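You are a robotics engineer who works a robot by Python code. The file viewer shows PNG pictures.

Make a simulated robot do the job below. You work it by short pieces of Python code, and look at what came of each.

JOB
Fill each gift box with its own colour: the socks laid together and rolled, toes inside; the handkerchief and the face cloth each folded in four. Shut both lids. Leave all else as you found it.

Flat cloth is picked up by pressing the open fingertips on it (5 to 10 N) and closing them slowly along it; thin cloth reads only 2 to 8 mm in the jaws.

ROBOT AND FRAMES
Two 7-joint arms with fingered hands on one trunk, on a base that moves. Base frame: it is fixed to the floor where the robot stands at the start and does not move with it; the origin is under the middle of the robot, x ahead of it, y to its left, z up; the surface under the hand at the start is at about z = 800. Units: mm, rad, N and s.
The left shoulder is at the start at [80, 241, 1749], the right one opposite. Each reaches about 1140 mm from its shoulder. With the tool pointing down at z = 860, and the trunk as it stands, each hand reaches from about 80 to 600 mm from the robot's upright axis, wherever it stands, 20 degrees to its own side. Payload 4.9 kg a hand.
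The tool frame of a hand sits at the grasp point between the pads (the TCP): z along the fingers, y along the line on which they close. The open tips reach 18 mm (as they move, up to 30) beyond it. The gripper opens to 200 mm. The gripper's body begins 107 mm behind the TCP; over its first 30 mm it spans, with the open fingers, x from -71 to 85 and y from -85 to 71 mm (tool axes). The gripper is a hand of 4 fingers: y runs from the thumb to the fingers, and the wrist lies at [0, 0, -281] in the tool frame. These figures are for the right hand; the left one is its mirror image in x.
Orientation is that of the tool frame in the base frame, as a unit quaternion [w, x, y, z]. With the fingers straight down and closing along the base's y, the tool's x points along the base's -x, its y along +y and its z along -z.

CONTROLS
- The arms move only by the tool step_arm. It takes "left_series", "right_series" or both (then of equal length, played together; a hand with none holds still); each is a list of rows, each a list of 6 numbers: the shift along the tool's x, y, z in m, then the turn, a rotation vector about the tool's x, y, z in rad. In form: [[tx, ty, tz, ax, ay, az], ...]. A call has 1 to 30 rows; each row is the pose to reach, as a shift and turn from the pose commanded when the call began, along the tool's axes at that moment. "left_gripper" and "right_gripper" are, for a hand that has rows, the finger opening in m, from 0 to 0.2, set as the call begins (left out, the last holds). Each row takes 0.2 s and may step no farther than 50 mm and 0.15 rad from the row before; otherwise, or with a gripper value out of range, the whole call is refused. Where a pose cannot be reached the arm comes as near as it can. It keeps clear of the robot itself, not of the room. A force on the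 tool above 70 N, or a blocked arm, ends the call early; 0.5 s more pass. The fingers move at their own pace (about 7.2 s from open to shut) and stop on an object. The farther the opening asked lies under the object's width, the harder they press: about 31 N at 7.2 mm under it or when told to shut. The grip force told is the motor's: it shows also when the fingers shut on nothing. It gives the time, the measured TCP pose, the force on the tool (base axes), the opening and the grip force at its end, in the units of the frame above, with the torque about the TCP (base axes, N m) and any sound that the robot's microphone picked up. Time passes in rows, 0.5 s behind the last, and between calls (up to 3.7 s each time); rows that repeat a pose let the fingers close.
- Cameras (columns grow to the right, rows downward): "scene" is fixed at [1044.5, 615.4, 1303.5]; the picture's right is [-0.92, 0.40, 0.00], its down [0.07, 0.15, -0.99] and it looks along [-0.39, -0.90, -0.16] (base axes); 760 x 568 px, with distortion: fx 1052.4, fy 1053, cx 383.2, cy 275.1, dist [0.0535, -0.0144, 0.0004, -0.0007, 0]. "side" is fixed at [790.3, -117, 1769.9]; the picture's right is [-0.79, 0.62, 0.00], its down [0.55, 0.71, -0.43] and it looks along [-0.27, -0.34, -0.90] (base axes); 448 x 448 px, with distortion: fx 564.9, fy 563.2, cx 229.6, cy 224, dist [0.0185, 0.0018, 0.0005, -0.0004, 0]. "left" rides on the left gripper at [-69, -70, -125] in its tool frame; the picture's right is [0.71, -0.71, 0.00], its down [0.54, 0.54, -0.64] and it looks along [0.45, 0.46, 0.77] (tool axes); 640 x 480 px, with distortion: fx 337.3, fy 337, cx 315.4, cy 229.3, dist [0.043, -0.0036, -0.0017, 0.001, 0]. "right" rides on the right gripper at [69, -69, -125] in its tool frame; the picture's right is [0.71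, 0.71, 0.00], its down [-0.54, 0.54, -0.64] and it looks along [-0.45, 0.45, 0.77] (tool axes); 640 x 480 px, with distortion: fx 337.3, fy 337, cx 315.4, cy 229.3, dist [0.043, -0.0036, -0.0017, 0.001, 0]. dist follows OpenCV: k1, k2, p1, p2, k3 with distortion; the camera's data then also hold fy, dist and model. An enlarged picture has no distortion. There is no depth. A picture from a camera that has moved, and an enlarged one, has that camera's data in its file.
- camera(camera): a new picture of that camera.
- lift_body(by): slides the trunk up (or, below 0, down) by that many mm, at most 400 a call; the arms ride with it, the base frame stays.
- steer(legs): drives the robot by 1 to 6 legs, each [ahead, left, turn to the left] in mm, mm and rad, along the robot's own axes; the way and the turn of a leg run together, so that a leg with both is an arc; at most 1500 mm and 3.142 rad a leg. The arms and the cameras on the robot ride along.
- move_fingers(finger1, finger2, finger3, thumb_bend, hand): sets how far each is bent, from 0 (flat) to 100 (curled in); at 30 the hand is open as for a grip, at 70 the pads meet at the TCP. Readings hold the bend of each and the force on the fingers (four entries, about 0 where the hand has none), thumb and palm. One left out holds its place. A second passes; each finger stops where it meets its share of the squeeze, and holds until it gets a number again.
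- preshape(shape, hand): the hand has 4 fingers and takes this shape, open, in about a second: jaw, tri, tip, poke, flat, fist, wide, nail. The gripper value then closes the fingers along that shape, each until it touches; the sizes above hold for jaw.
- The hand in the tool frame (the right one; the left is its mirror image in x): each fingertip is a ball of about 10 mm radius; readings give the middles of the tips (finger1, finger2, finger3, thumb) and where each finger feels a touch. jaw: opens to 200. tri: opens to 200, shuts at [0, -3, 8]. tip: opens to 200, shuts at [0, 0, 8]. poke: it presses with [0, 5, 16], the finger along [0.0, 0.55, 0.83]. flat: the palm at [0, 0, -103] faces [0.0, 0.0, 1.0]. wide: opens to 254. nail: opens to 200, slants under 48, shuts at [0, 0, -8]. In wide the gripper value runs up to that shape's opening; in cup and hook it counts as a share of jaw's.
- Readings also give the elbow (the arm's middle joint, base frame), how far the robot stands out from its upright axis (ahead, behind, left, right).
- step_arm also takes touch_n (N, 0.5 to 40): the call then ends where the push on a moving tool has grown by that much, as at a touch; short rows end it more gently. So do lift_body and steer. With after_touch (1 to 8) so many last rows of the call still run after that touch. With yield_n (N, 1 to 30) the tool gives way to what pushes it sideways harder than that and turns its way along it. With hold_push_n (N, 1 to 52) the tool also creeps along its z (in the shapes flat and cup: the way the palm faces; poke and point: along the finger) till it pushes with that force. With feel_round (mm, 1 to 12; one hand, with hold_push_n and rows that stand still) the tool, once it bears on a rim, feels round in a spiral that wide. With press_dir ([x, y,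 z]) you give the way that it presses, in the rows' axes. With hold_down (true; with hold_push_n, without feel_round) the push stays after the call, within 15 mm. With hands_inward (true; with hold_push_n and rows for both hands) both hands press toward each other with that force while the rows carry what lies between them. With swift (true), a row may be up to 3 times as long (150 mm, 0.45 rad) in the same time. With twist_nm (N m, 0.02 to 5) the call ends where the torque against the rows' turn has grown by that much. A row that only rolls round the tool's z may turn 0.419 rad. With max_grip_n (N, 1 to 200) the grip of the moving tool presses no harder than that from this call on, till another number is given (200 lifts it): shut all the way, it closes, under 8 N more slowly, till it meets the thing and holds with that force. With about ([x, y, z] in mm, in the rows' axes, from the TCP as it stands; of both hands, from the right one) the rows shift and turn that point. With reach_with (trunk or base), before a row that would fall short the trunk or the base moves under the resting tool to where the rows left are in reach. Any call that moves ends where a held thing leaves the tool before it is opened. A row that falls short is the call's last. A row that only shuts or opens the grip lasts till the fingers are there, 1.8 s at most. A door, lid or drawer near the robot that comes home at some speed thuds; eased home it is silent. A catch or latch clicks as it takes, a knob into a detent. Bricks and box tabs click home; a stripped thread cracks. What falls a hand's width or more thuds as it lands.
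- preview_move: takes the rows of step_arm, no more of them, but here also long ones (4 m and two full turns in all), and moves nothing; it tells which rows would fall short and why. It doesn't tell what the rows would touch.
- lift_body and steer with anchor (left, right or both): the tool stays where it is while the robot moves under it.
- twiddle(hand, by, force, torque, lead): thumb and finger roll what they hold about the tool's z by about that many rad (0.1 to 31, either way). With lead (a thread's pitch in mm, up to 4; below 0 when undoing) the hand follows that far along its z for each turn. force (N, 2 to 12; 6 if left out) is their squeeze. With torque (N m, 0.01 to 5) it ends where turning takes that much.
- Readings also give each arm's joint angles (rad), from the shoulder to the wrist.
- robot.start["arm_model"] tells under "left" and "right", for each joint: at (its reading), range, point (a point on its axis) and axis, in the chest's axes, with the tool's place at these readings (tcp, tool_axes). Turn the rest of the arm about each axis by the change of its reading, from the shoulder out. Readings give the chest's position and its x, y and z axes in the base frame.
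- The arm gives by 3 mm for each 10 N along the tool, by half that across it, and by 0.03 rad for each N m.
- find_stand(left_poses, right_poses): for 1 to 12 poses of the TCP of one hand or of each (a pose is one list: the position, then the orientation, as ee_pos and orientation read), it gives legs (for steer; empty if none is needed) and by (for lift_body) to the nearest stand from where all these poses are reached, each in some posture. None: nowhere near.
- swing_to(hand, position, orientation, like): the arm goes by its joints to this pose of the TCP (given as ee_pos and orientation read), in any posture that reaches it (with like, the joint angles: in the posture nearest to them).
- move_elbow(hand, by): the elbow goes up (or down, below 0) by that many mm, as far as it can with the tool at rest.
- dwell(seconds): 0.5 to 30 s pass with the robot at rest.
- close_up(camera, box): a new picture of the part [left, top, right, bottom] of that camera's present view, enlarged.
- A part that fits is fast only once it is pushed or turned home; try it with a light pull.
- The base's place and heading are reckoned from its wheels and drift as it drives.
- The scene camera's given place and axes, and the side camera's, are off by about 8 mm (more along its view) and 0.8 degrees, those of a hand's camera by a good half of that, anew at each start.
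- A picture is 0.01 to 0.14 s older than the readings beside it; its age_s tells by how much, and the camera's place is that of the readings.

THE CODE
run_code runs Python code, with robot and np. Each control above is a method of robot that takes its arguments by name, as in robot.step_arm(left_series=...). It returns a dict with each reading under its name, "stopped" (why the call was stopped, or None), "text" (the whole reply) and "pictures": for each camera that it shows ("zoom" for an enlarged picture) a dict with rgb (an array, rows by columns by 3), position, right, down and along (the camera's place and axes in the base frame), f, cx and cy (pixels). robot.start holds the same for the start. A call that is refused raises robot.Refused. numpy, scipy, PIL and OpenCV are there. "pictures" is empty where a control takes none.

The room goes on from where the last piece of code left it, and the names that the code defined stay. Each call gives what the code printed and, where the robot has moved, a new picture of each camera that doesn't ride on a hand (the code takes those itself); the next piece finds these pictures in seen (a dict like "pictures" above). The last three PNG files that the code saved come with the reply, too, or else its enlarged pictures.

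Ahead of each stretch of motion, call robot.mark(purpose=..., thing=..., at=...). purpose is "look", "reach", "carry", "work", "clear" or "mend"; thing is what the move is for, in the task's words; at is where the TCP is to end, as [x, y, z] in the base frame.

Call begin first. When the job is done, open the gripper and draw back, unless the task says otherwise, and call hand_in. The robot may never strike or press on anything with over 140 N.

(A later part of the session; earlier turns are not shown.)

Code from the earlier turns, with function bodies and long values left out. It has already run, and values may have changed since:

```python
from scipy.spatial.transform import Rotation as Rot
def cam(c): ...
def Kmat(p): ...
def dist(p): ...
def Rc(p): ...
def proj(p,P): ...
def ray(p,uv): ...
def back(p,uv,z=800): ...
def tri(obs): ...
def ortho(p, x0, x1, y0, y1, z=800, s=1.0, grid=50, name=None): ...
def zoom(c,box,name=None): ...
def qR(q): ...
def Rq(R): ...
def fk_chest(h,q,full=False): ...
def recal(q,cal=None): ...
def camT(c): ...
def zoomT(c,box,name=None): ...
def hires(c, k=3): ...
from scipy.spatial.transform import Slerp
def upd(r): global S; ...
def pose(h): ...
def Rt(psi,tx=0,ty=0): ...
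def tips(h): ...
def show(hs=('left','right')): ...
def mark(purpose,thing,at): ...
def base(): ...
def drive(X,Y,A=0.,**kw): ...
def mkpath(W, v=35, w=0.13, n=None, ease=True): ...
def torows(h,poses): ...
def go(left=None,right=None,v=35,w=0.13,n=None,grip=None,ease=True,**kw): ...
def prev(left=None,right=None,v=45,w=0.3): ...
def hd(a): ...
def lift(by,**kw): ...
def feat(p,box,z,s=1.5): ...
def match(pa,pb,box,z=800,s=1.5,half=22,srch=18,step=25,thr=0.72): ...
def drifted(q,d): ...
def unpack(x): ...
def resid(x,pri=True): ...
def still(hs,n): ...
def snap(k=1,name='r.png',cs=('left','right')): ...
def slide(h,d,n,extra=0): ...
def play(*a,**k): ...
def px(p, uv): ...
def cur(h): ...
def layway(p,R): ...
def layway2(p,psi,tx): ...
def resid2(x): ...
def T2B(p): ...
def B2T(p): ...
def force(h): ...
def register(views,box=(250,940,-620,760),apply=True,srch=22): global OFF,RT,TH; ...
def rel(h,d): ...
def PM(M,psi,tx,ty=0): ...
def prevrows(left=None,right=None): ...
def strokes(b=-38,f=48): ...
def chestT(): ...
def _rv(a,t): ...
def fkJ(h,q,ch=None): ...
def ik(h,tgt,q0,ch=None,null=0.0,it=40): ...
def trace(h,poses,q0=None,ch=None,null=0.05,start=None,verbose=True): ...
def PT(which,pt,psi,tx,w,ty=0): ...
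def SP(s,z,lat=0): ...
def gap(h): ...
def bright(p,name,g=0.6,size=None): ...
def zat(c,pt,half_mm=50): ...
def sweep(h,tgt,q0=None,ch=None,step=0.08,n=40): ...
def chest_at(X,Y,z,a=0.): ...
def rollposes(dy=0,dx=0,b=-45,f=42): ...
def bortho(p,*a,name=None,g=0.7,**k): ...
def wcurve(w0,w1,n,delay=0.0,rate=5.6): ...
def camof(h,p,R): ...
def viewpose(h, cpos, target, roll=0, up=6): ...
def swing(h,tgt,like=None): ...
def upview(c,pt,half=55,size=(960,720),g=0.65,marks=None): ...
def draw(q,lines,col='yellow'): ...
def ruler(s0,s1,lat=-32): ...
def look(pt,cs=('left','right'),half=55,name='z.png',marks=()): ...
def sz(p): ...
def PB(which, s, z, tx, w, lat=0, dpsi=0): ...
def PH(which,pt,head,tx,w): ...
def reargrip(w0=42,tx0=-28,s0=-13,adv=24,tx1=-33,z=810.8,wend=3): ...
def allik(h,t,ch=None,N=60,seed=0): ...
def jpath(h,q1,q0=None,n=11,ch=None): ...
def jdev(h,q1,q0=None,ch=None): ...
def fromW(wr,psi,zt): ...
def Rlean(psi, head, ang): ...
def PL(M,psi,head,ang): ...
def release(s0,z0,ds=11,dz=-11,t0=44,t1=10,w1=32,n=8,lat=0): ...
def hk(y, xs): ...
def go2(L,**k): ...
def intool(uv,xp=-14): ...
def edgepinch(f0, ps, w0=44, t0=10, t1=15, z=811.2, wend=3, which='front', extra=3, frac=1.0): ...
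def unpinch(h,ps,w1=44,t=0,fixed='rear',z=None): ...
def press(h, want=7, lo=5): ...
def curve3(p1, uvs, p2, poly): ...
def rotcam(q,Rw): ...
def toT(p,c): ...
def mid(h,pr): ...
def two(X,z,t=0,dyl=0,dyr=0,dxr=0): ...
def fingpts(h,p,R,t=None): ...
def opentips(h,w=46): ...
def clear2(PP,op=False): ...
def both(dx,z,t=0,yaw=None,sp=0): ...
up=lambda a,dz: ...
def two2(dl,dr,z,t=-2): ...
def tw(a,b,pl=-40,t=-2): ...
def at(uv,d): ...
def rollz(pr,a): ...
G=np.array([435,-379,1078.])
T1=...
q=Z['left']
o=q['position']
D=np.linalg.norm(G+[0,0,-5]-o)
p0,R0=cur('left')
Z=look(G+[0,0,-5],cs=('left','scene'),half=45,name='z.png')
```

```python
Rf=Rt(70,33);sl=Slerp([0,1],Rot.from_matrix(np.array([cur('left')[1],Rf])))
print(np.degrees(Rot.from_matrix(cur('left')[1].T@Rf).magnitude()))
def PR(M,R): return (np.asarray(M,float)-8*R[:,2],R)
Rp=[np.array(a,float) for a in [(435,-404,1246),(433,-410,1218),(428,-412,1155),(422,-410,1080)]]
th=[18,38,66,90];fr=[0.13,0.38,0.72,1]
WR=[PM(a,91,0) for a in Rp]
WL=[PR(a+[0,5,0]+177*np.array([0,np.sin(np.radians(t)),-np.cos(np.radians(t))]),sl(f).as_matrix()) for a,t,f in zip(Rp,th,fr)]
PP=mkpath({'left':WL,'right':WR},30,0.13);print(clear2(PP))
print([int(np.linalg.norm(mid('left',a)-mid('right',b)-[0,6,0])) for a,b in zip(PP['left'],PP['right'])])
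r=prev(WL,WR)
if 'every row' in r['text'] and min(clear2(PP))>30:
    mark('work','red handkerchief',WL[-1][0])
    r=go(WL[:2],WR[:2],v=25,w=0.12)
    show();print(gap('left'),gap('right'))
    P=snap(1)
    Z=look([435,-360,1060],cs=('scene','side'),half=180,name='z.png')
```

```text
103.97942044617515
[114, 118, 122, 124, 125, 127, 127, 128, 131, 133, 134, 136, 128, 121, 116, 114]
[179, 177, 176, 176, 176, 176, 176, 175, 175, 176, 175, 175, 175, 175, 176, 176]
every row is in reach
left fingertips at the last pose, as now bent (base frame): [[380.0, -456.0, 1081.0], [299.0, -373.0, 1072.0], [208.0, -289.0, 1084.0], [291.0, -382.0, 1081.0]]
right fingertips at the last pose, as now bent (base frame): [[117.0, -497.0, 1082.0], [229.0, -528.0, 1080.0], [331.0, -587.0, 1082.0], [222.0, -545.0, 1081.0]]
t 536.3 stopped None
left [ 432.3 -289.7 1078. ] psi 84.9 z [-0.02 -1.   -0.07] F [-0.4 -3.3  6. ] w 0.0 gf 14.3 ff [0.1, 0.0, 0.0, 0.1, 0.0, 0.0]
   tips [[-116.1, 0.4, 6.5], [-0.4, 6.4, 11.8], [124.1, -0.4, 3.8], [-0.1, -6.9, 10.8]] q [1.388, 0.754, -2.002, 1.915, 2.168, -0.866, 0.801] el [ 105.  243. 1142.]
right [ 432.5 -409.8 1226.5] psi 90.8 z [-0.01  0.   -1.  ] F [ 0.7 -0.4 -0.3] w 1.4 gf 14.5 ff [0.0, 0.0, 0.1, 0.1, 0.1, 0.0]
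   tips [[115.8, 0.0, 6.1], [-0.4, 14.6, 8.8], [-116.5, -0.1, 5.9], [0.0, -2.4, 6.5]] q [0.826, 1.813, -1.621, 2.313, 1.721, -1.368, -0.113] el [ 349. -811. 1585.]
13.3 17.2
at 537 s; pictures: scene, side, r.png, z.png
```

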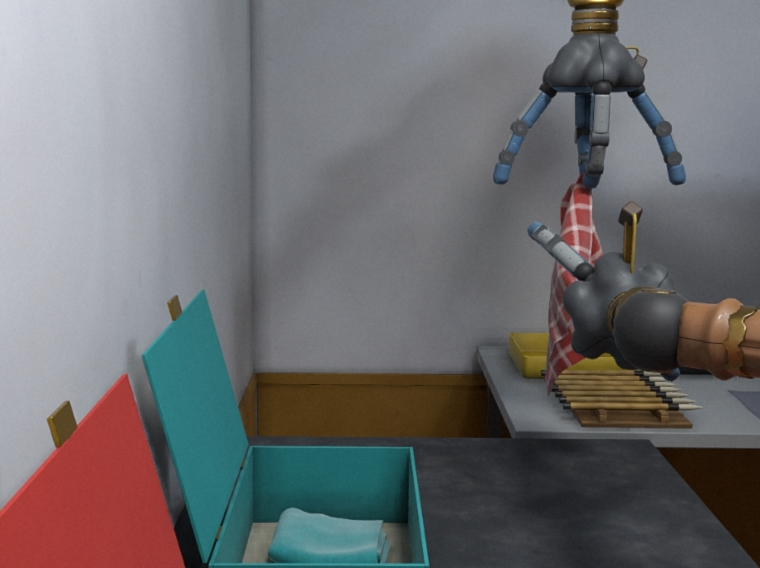

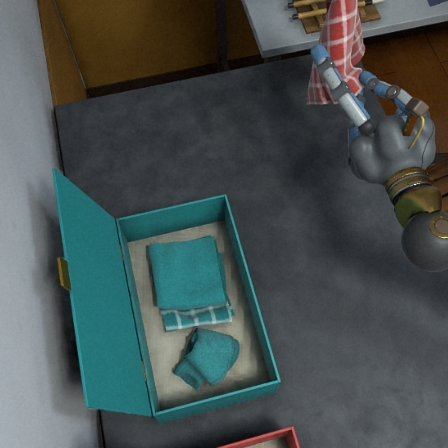

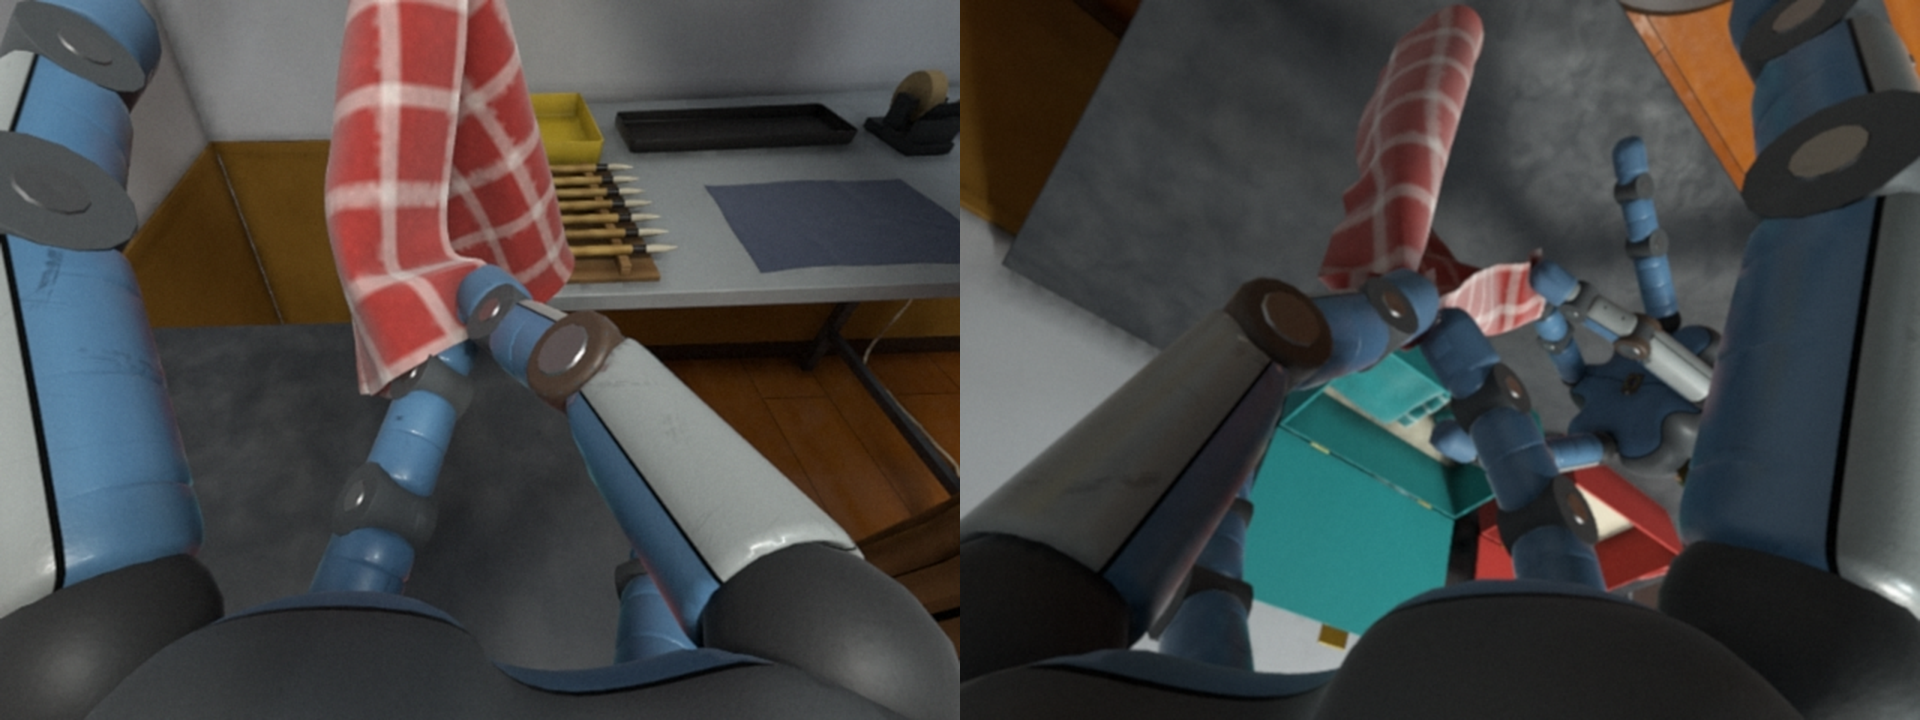

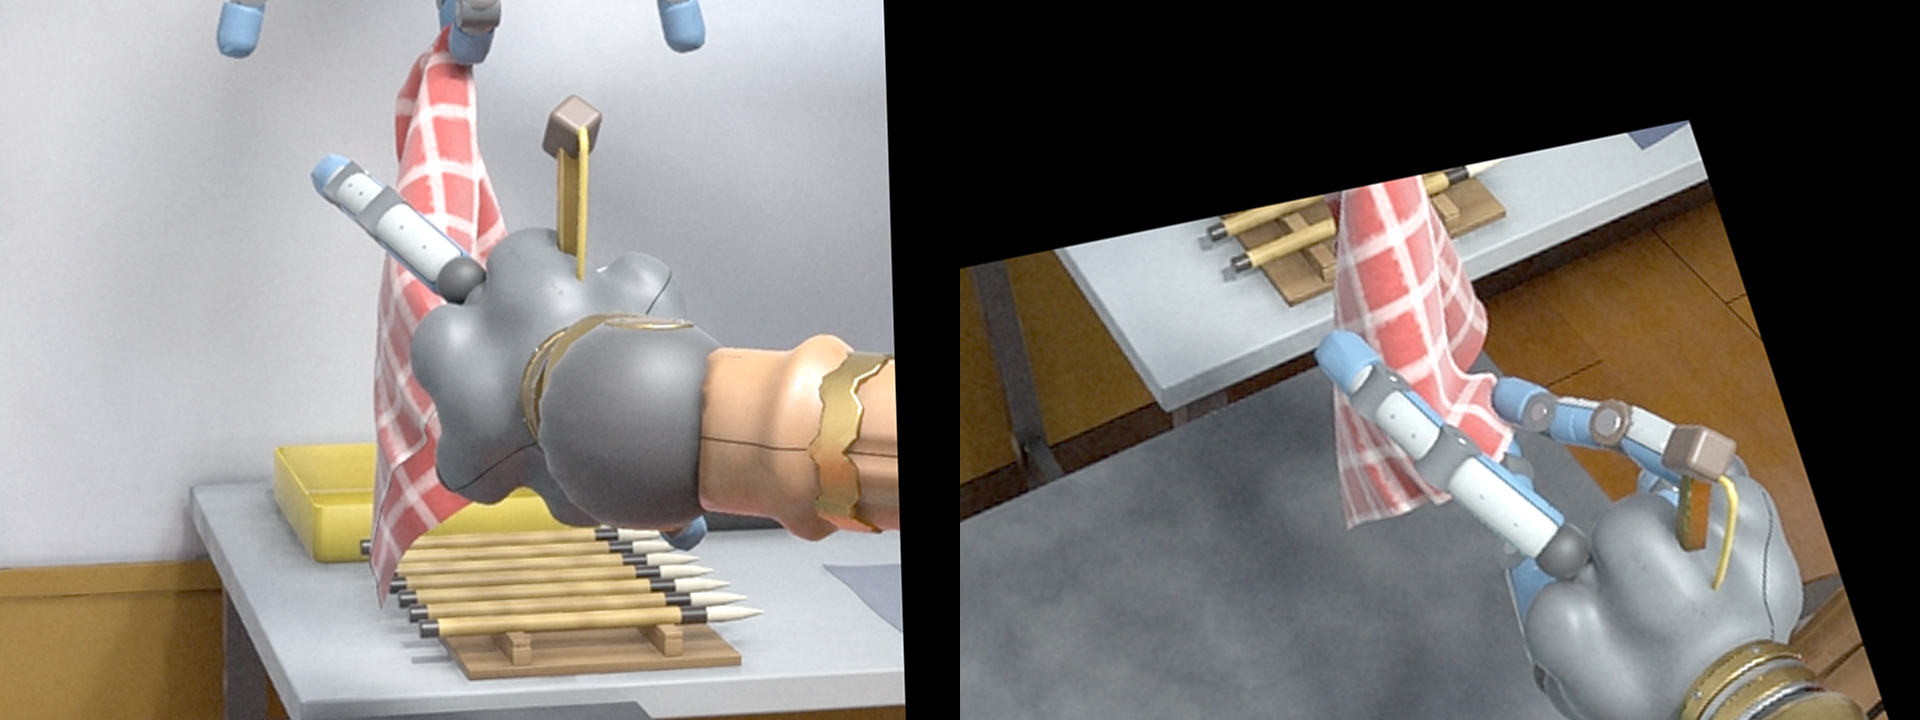

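```python
WL2=[PR(Rp[k]+[0,5,0]+d*np.array([0,np.sin(np.radians(th[k])),-np.cos(np.radians(th[k]))]),sl(fr[k]).as_matrix()) for k,d in ((2,182),(3,186))]
r=go(WL2,WR[2:],v=25,w=0.12)
show();print(gap('left'),gap('right'))
P=snap(1)
Z=look([425,-330,970],cs=('scene','side'),half=170,name='z.png')
```

```text
t 539.7 stopped None
left [ 422.7 -216.3 1086.4] psi 70.0 z [-0.18 -0.51 -0.84] F [ 0.1 -0.9  1.2] w 0.0 gf 14.4 ff [0.1, 0.0, 0.0, 0.1, 0.0, 0.0]
   tips [[-116.1, 0.4, 6.5], [-0.7, 8.7, 12.2], [124.1, -0.4, 3.8], [-0.1, -6.9, 10.8]] q [0.846, 1.691, -2.042, 2.164, 1.894, -0.689, 2.224] el [ 338.  272. 1514.]
right [ 421.5 -410.  1088.3] psi 90.8 z [-0.  0. -1.] F [ 2.3 -2.2 -1.5] w 1.4 gf 14.2 ff [0.1, 0.0, 0.0, 0.0, 0.0, 0.1]
   tips [[115.8, 0.0, 6.1], [-0.4, 14.6, 8.8], [-116.5, -0.1, 5.9], [0.0, -2.4, 6.5]] q [0.77, 1.648, -1.906, 2.311, 1.395, -1.272, -0.023] el [ 371. -802. 1499.]
15.7 17.2
at 541 s; pictures: scene, side, r.png, z.png
```

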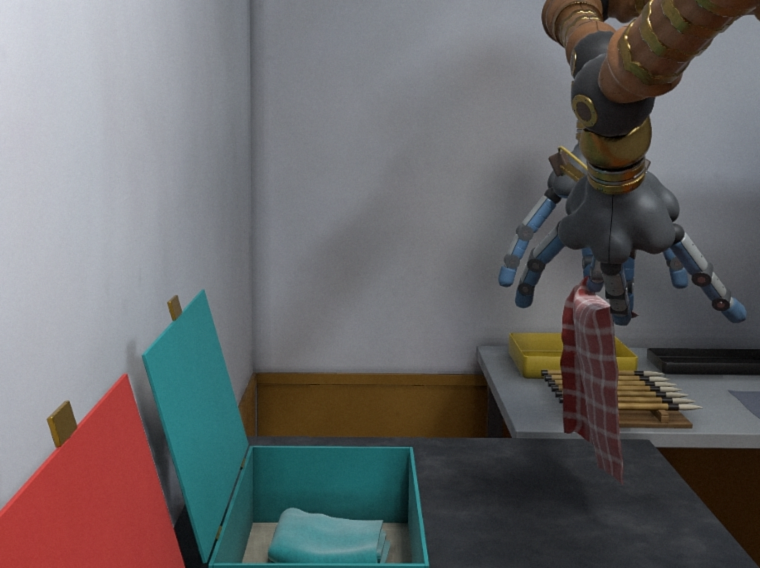

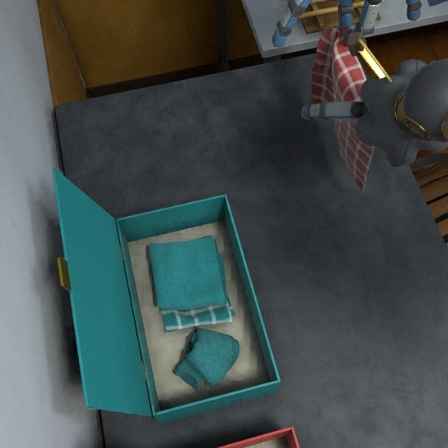

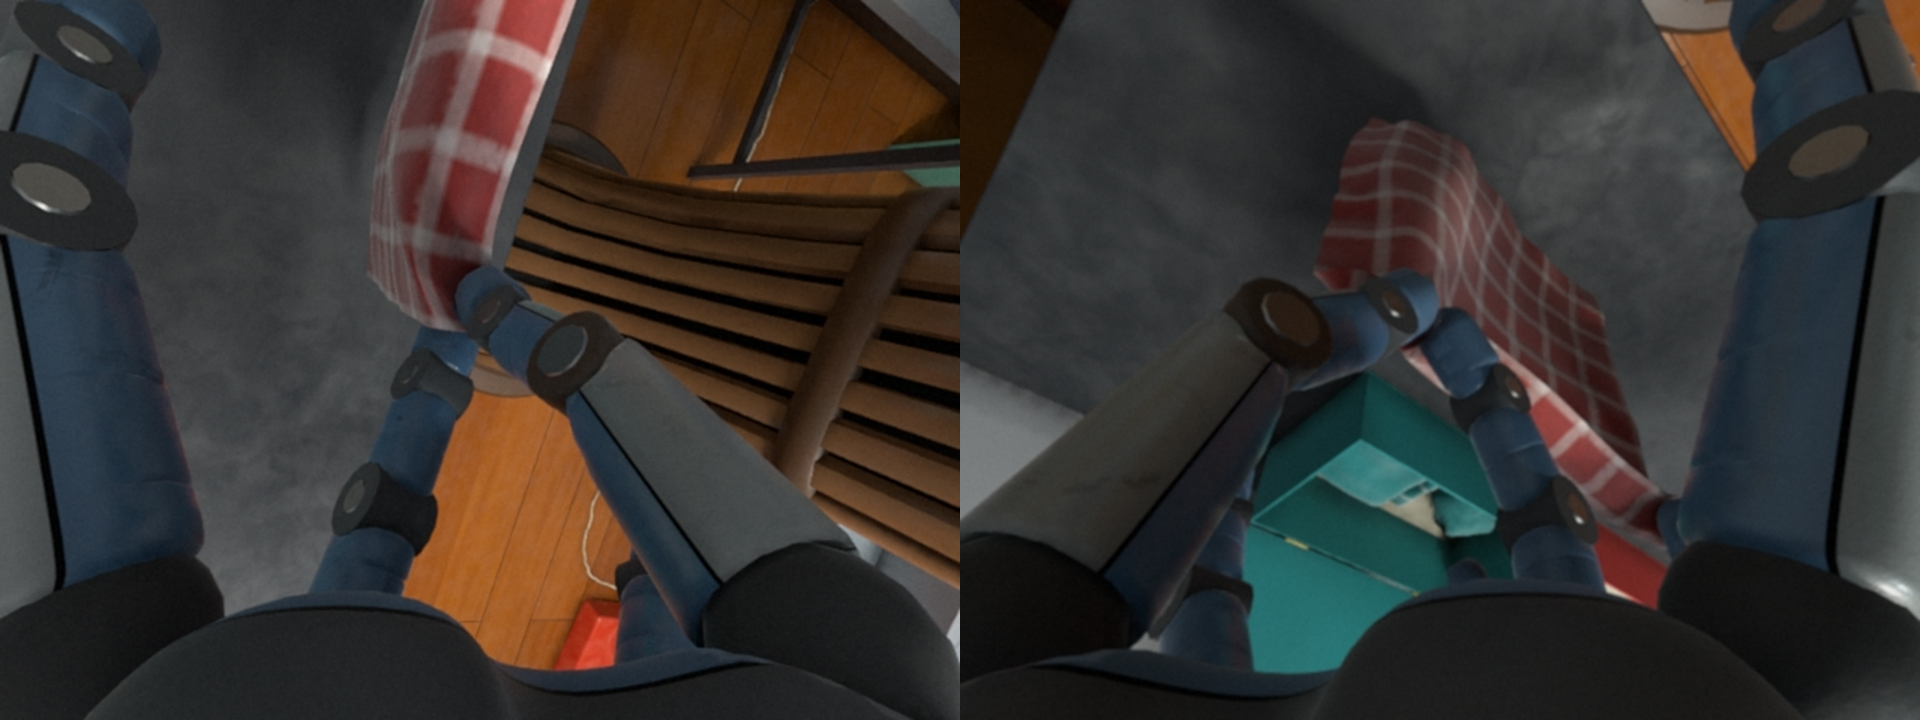

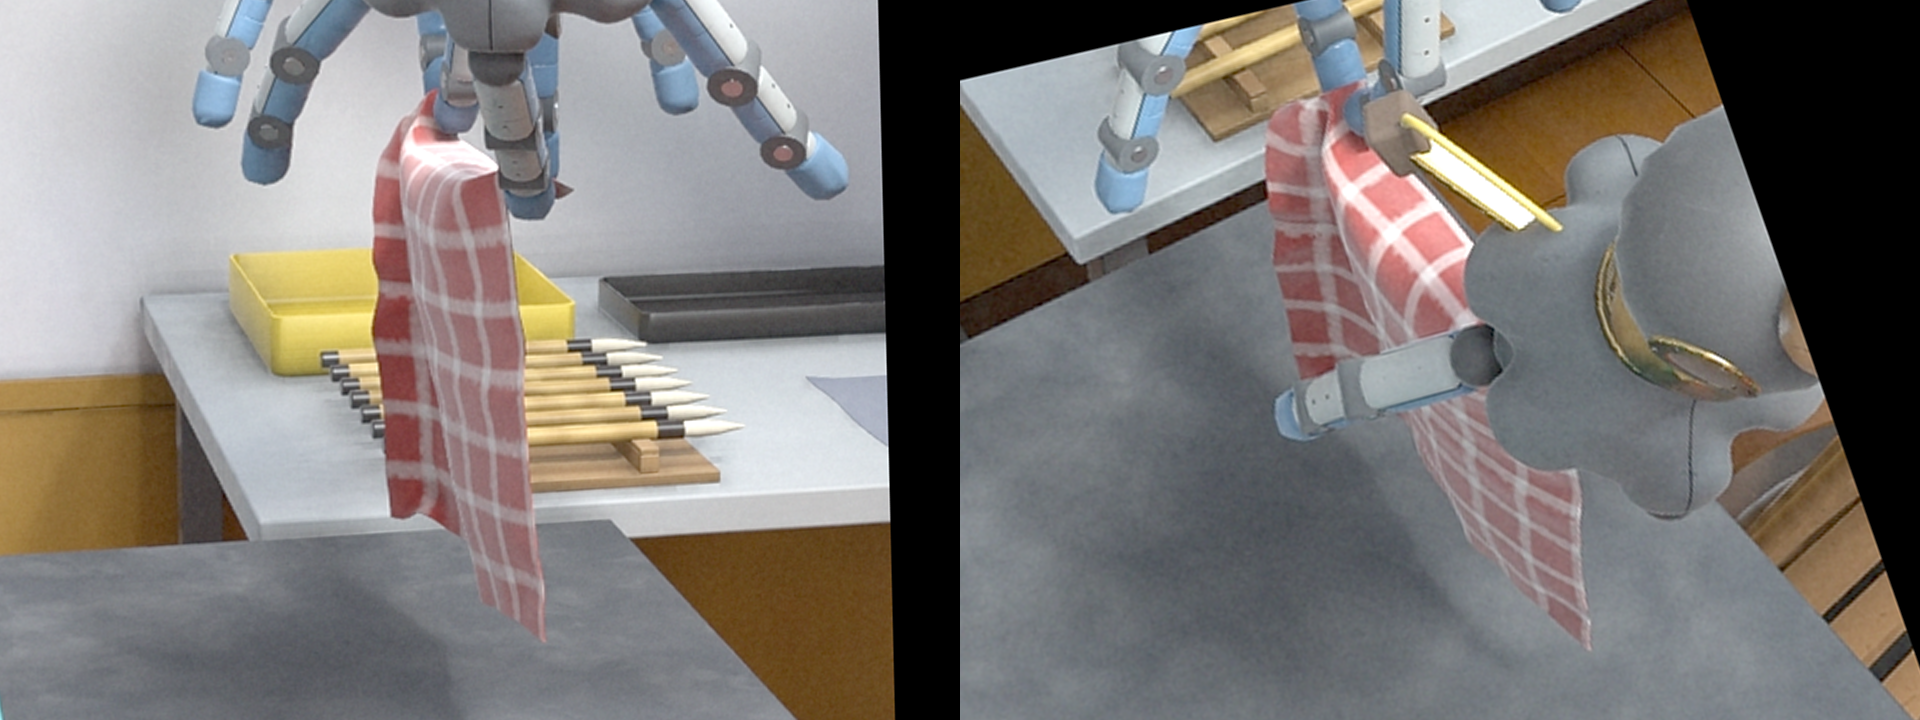

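```python
print('BL',tri([(Z['scene'],(545,641)),(Z['side'],(630,650))]))
print('BR',tri([(Z['scene'],(392,517)),(P['right'],(412/1.5,120/1.5))]))
Z2=look([430,-420,900],cs=('right','scene'),half=90,name='z.png')
Z3=look([430,-420,1050],cs=('right','side'),half=60,name='z2.png')
```

```text
BL (array([ 419.8, -207.5,  872.7]), array([2.6, 2.6]))
BR (array([ 447.6, -430.1,  863.6]), array([1.8, 1.8]))
at 541 s; pictures: z.png, z2.png
```

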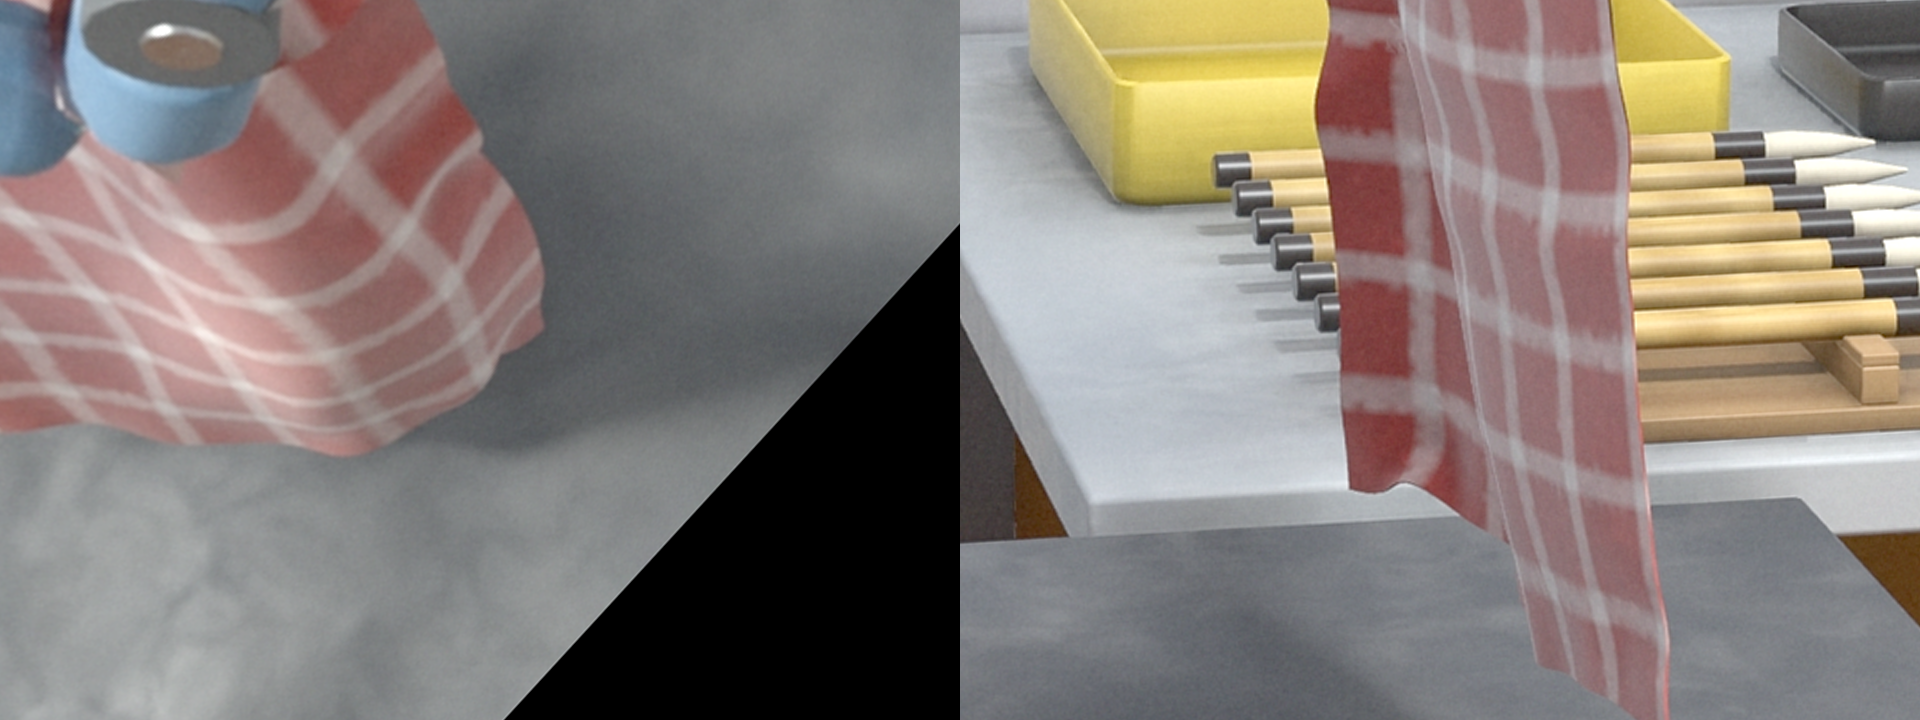

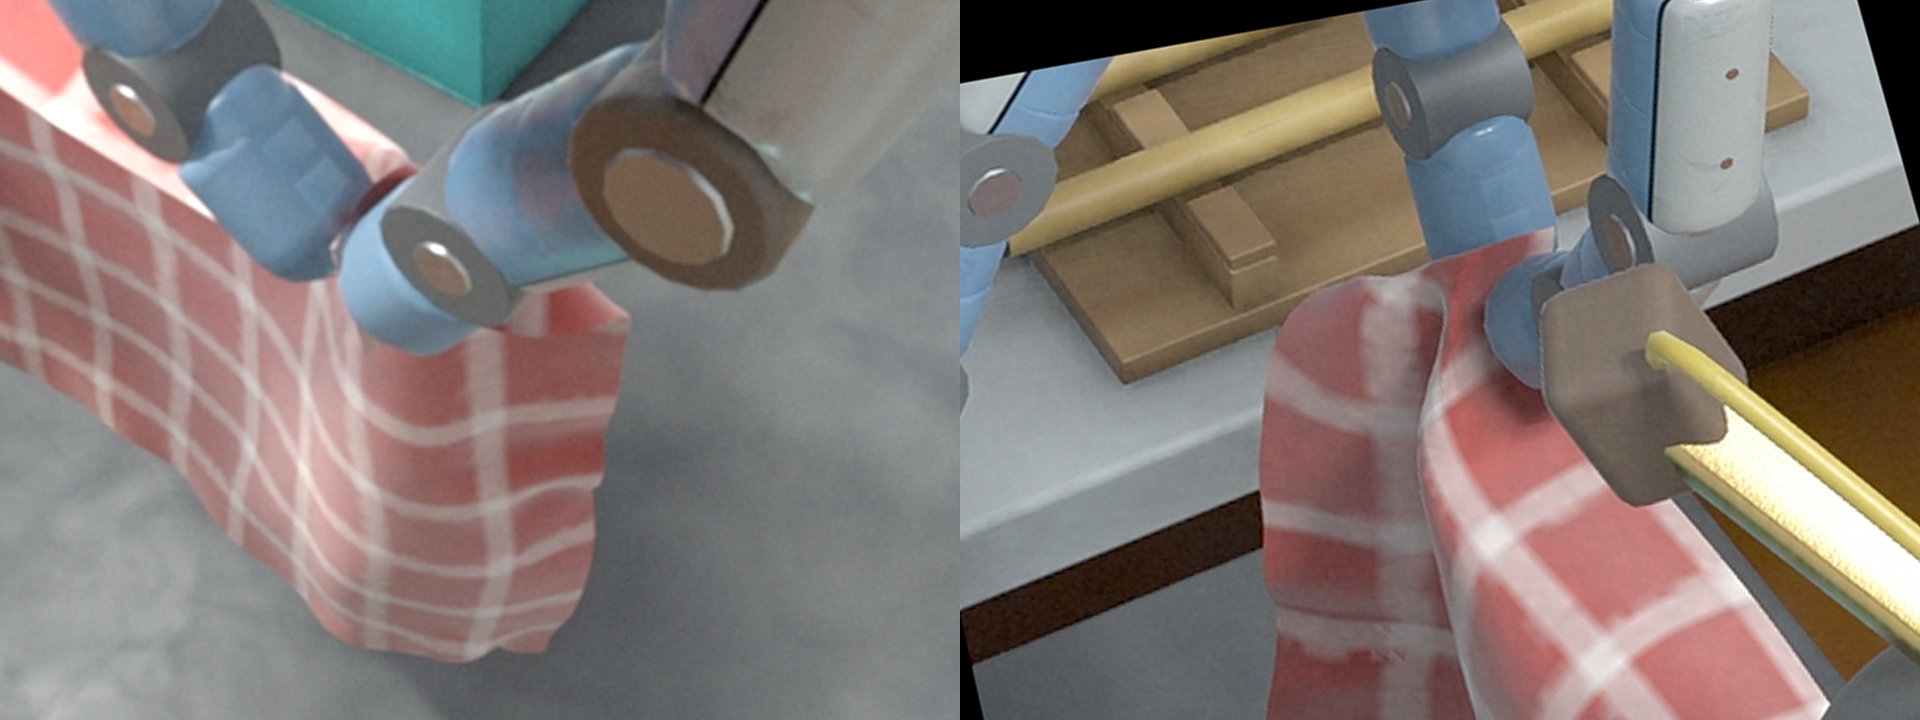

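```python
def tw2(X,z,pr=60,dy=0,dxl=0,dzl=0,tl=33): return PM([X+dxl,-219+dy,z+dzl],70,tl),PM([X+3,-409+dy,z],pr,0)
L=[tw2(418,1030,64),tw2(440,1003,58),tw2(488,968,58),tw2(536,925,62)]
print(clear2(mkpath({'left':[a[0] for a in L],'right':[a[1] for a in L]})))
mark('work','red handkerchief',L[-1][0][0])
r=go2(L,v=18,w=0.1)
show();print(gap('left'),gap('right'))
P=snap(1)
Z=look([480,-330,850],cs=('scene','side'),half=130,name='z.png')
```

```text
[122, 124, 127, 131, 135, 136, 136, 135, 134, 133]
t 544.7 stopped None
left [ 537.1 -215.2  931.3] psi 69.9 z [-0.19 -0.51 -0.84] F [ 0.3 -0.5  1.8] w 0.0 gf 14.6 ff [0.0, 0.0, 0.1, 0.0, 0.0, 0.0]
   tips [[-116.1, 0.4, 6.5], [-0.7, 8.7, 12.2], [123.8, 0.2, 3.8], [-0.1, -6.9, 10.8]] q [0.702, 1.386, -2.098, 1.642, 1.948, -0.784, 1.874] el [ 371.  217. 1377.]
right [ 538.3 -409.   933.6] psi 62.0 z [-0. -0. -1.] F [1.5 1.6 0.5] w 1.4 gf 13.4 ff [0.0, 0.1, 0.0, 0.0, 0.0, 0.0]
   tips [[115.8, 0.0, 6.1], [-0.4, 14.6, 8.8], [-116.5, -0.1, 5.9], [0.0, -2.4, 6.5]] q [0.661, 1.408, -2.044, 1.847, 1.258, -1.173, 0.216] el [ 392. -760. 1389.]
15.7 17.2
at 545 s; pictures: scene, side, r.png, z.png
```

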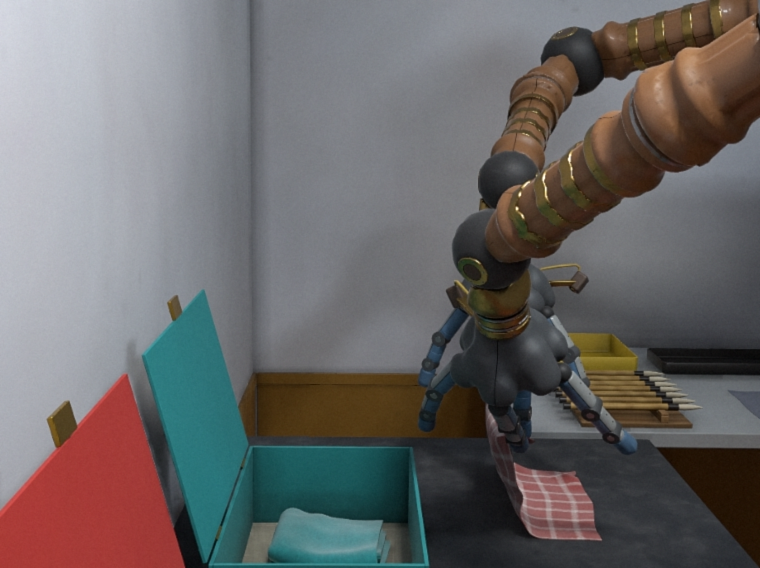

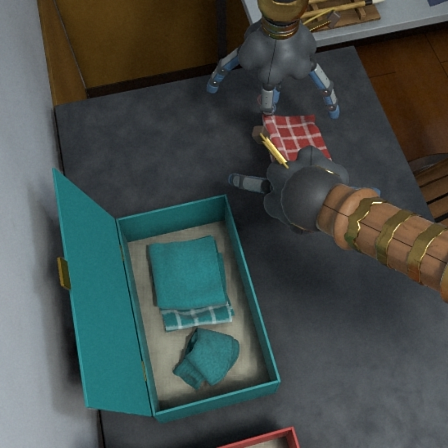

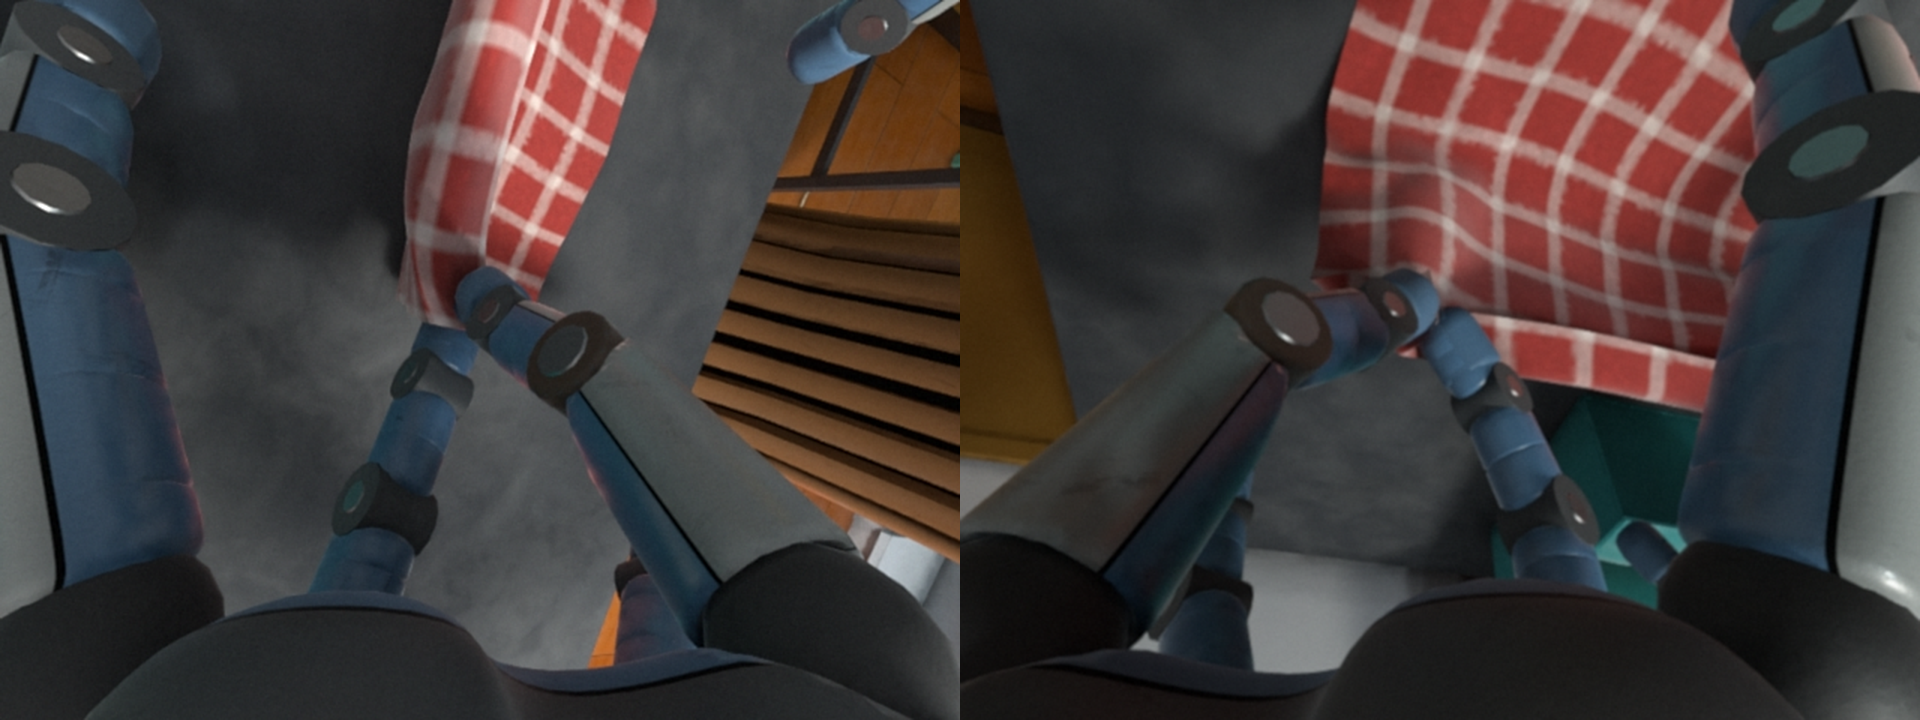

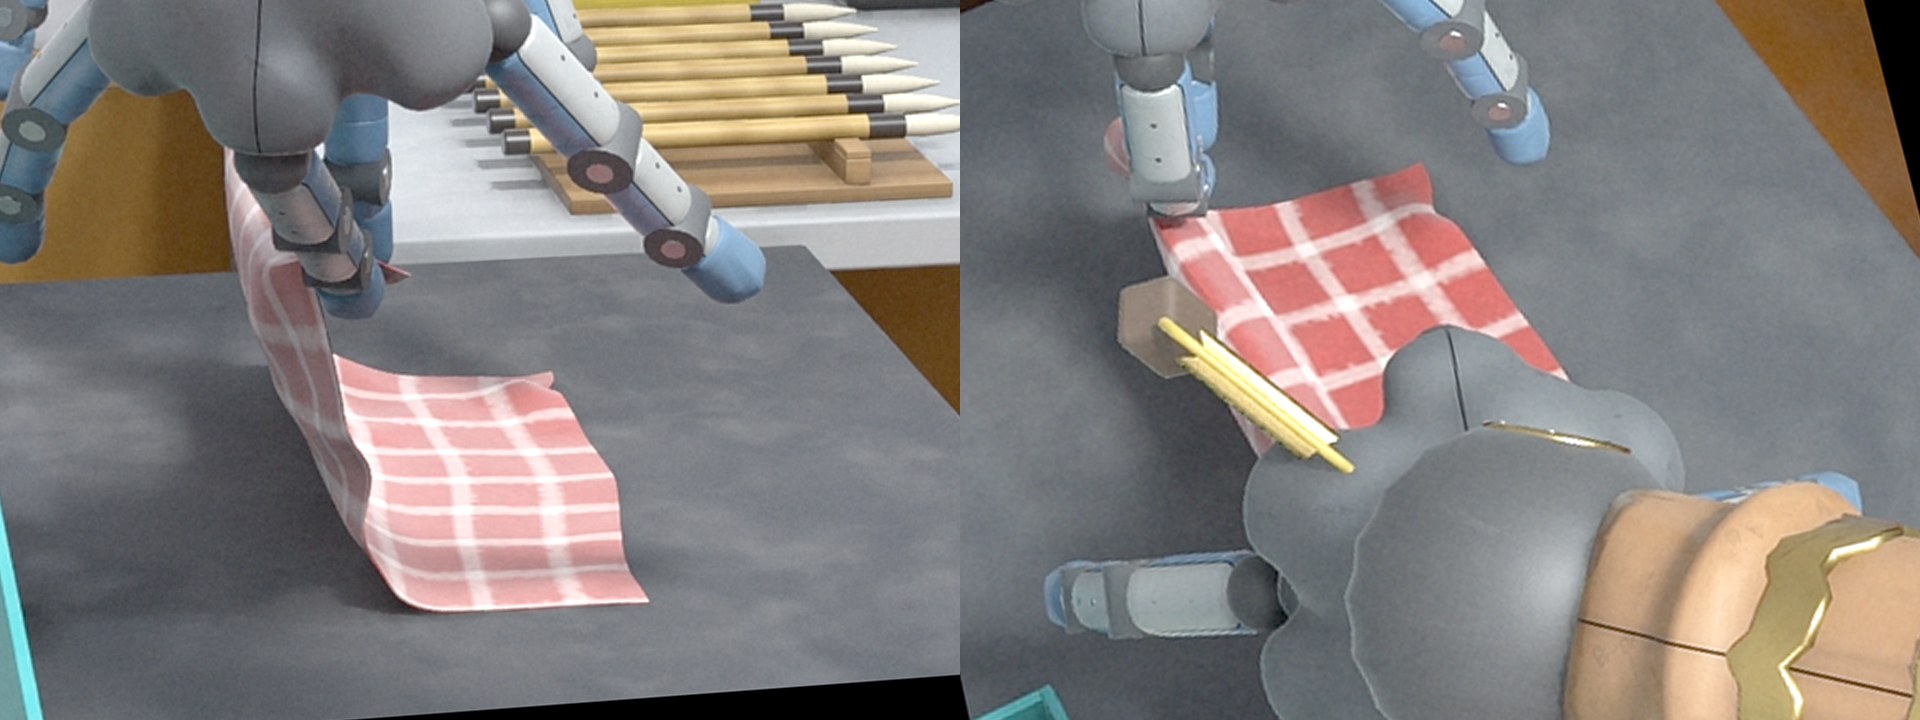

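```python
print('BL',back(Z['scene'],(649,602),801.5))
print('BR',back(Z['side'],(462,165),803),back(Z['scene'],(552,373),803),tri([(Z['side'],(462,165)),(Z['scene'],(552,373))]))
P=snap(3)
a=bortho(P['left'],400,560,-470,-180,z=801,s=4,grid=20,name='o1.png')
a=bortho(P['right'],400,560,-470,-180,z=801,s=4,grid=20,name='o2.png')
Z2=look(mid('left',pose('left')),cs=('left','scene'),half=35,name='z.png')
```

```text
BL [[ 442.87823702 -210.60683998  801.5       ]]
BR [[ 427.96933858 -444.18029412  803.        ]] [[ 431.01519001 -445.14728352  803.        ]] (array([ 429.9, -443.3,  804. ]), array([1.5, 1.5]))
at 545 s; pictures: o1.png, o2.png, z.png
```

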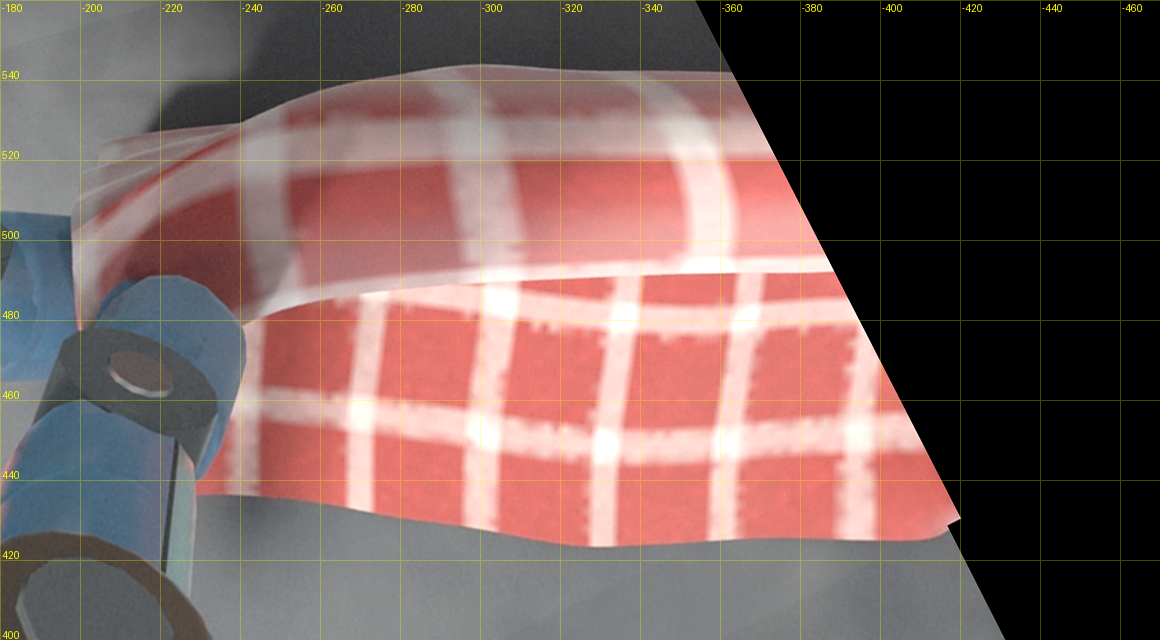

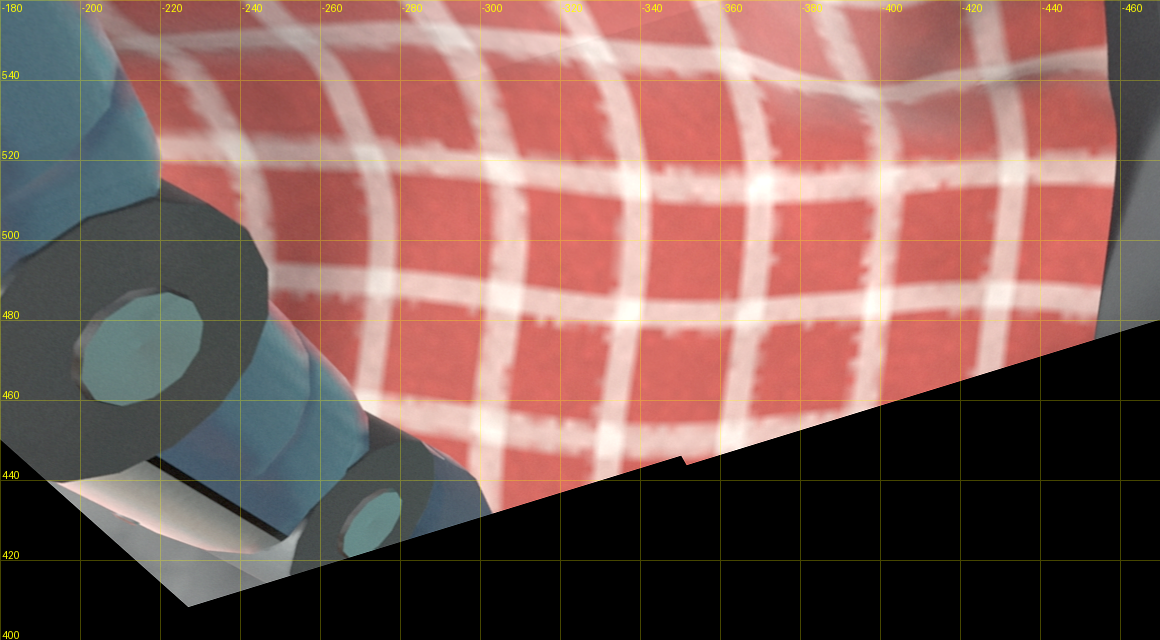

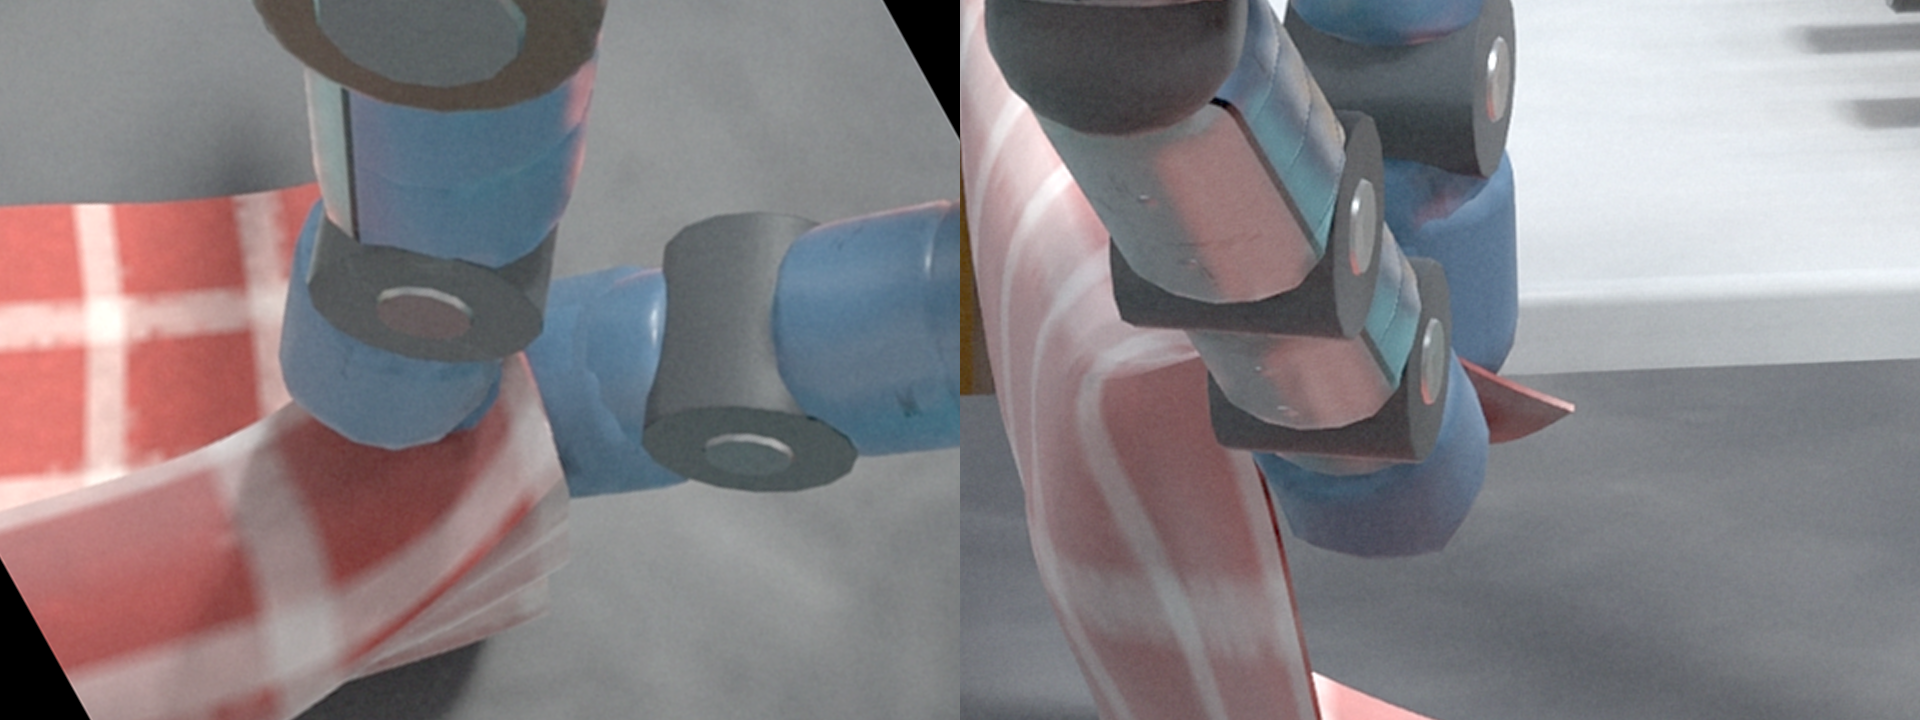

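```python
def tw3(a,b,pr): return PM([a[0],-221,a[1]],70,33),PM([b[0],-410.5,b[1]],pr,0)
L=[tw3((542,912),(548,912),66),tw3((510,900),(505,906),70),tw3((478,878),(468,880),76),tw3((458,848),(444,846),83),tw3((450,827),(434,823),87)]
print(clear2(mkpath({'left':[a[0] for a in L],'right':[a[1] for a in L]})))
r=go2(L,v=17,w=0.1)
show();print(gap('left'),gap('right'))
P=snap(1)
Z=look([480,-330,820],cs=('scene','side'),half=120,name='z.png')
```

```text
[131, 127, 125, 123, 123, 122, 122]
t 547.8 stopped None
left [ 449.8 -217.4  833.1] psi 69.7 z [-0.19 -0.51 -0.84] F [1.5 0.2 1.4] w 0.0 gf 14.3 ff [0.1, 0.0, 0.1, 0.1, 0.0, 0.0]
   tips [[-116.1, 0.4, 6.5], [-0.7, 8.7, 12.2], [123.8, 0.2, 3.8], [-0.1, -6.9, 10.8]] q [0.726, 1.279, -2.276, 1.691, 1.785, -0.604, 1.937] el [ 351.  218. 1326.]
right [ 433.3 -410.5  831. ] psi 86.7 z [-0. -0. -1.] F [ 1.1 -0.6 -1.1] w 1.4 gf 14.7 ff [0.0, 0.0, 0.0, 0.0, 0.0, 0.0]
   tips [[115.8, 0.0, 6.1], [-0.4, 14.6, 8.8], [-116.5, -0.1, 5.9], [0.0, -2.4, 6.5]] q [0.656, 1.314, -2.281, 1.927, 1.012, -1.045, 0.014] el [ 380. -754. 1341.]
15.7 17.2
at 548 s; pictures: scene, side, r.png, z.png
```

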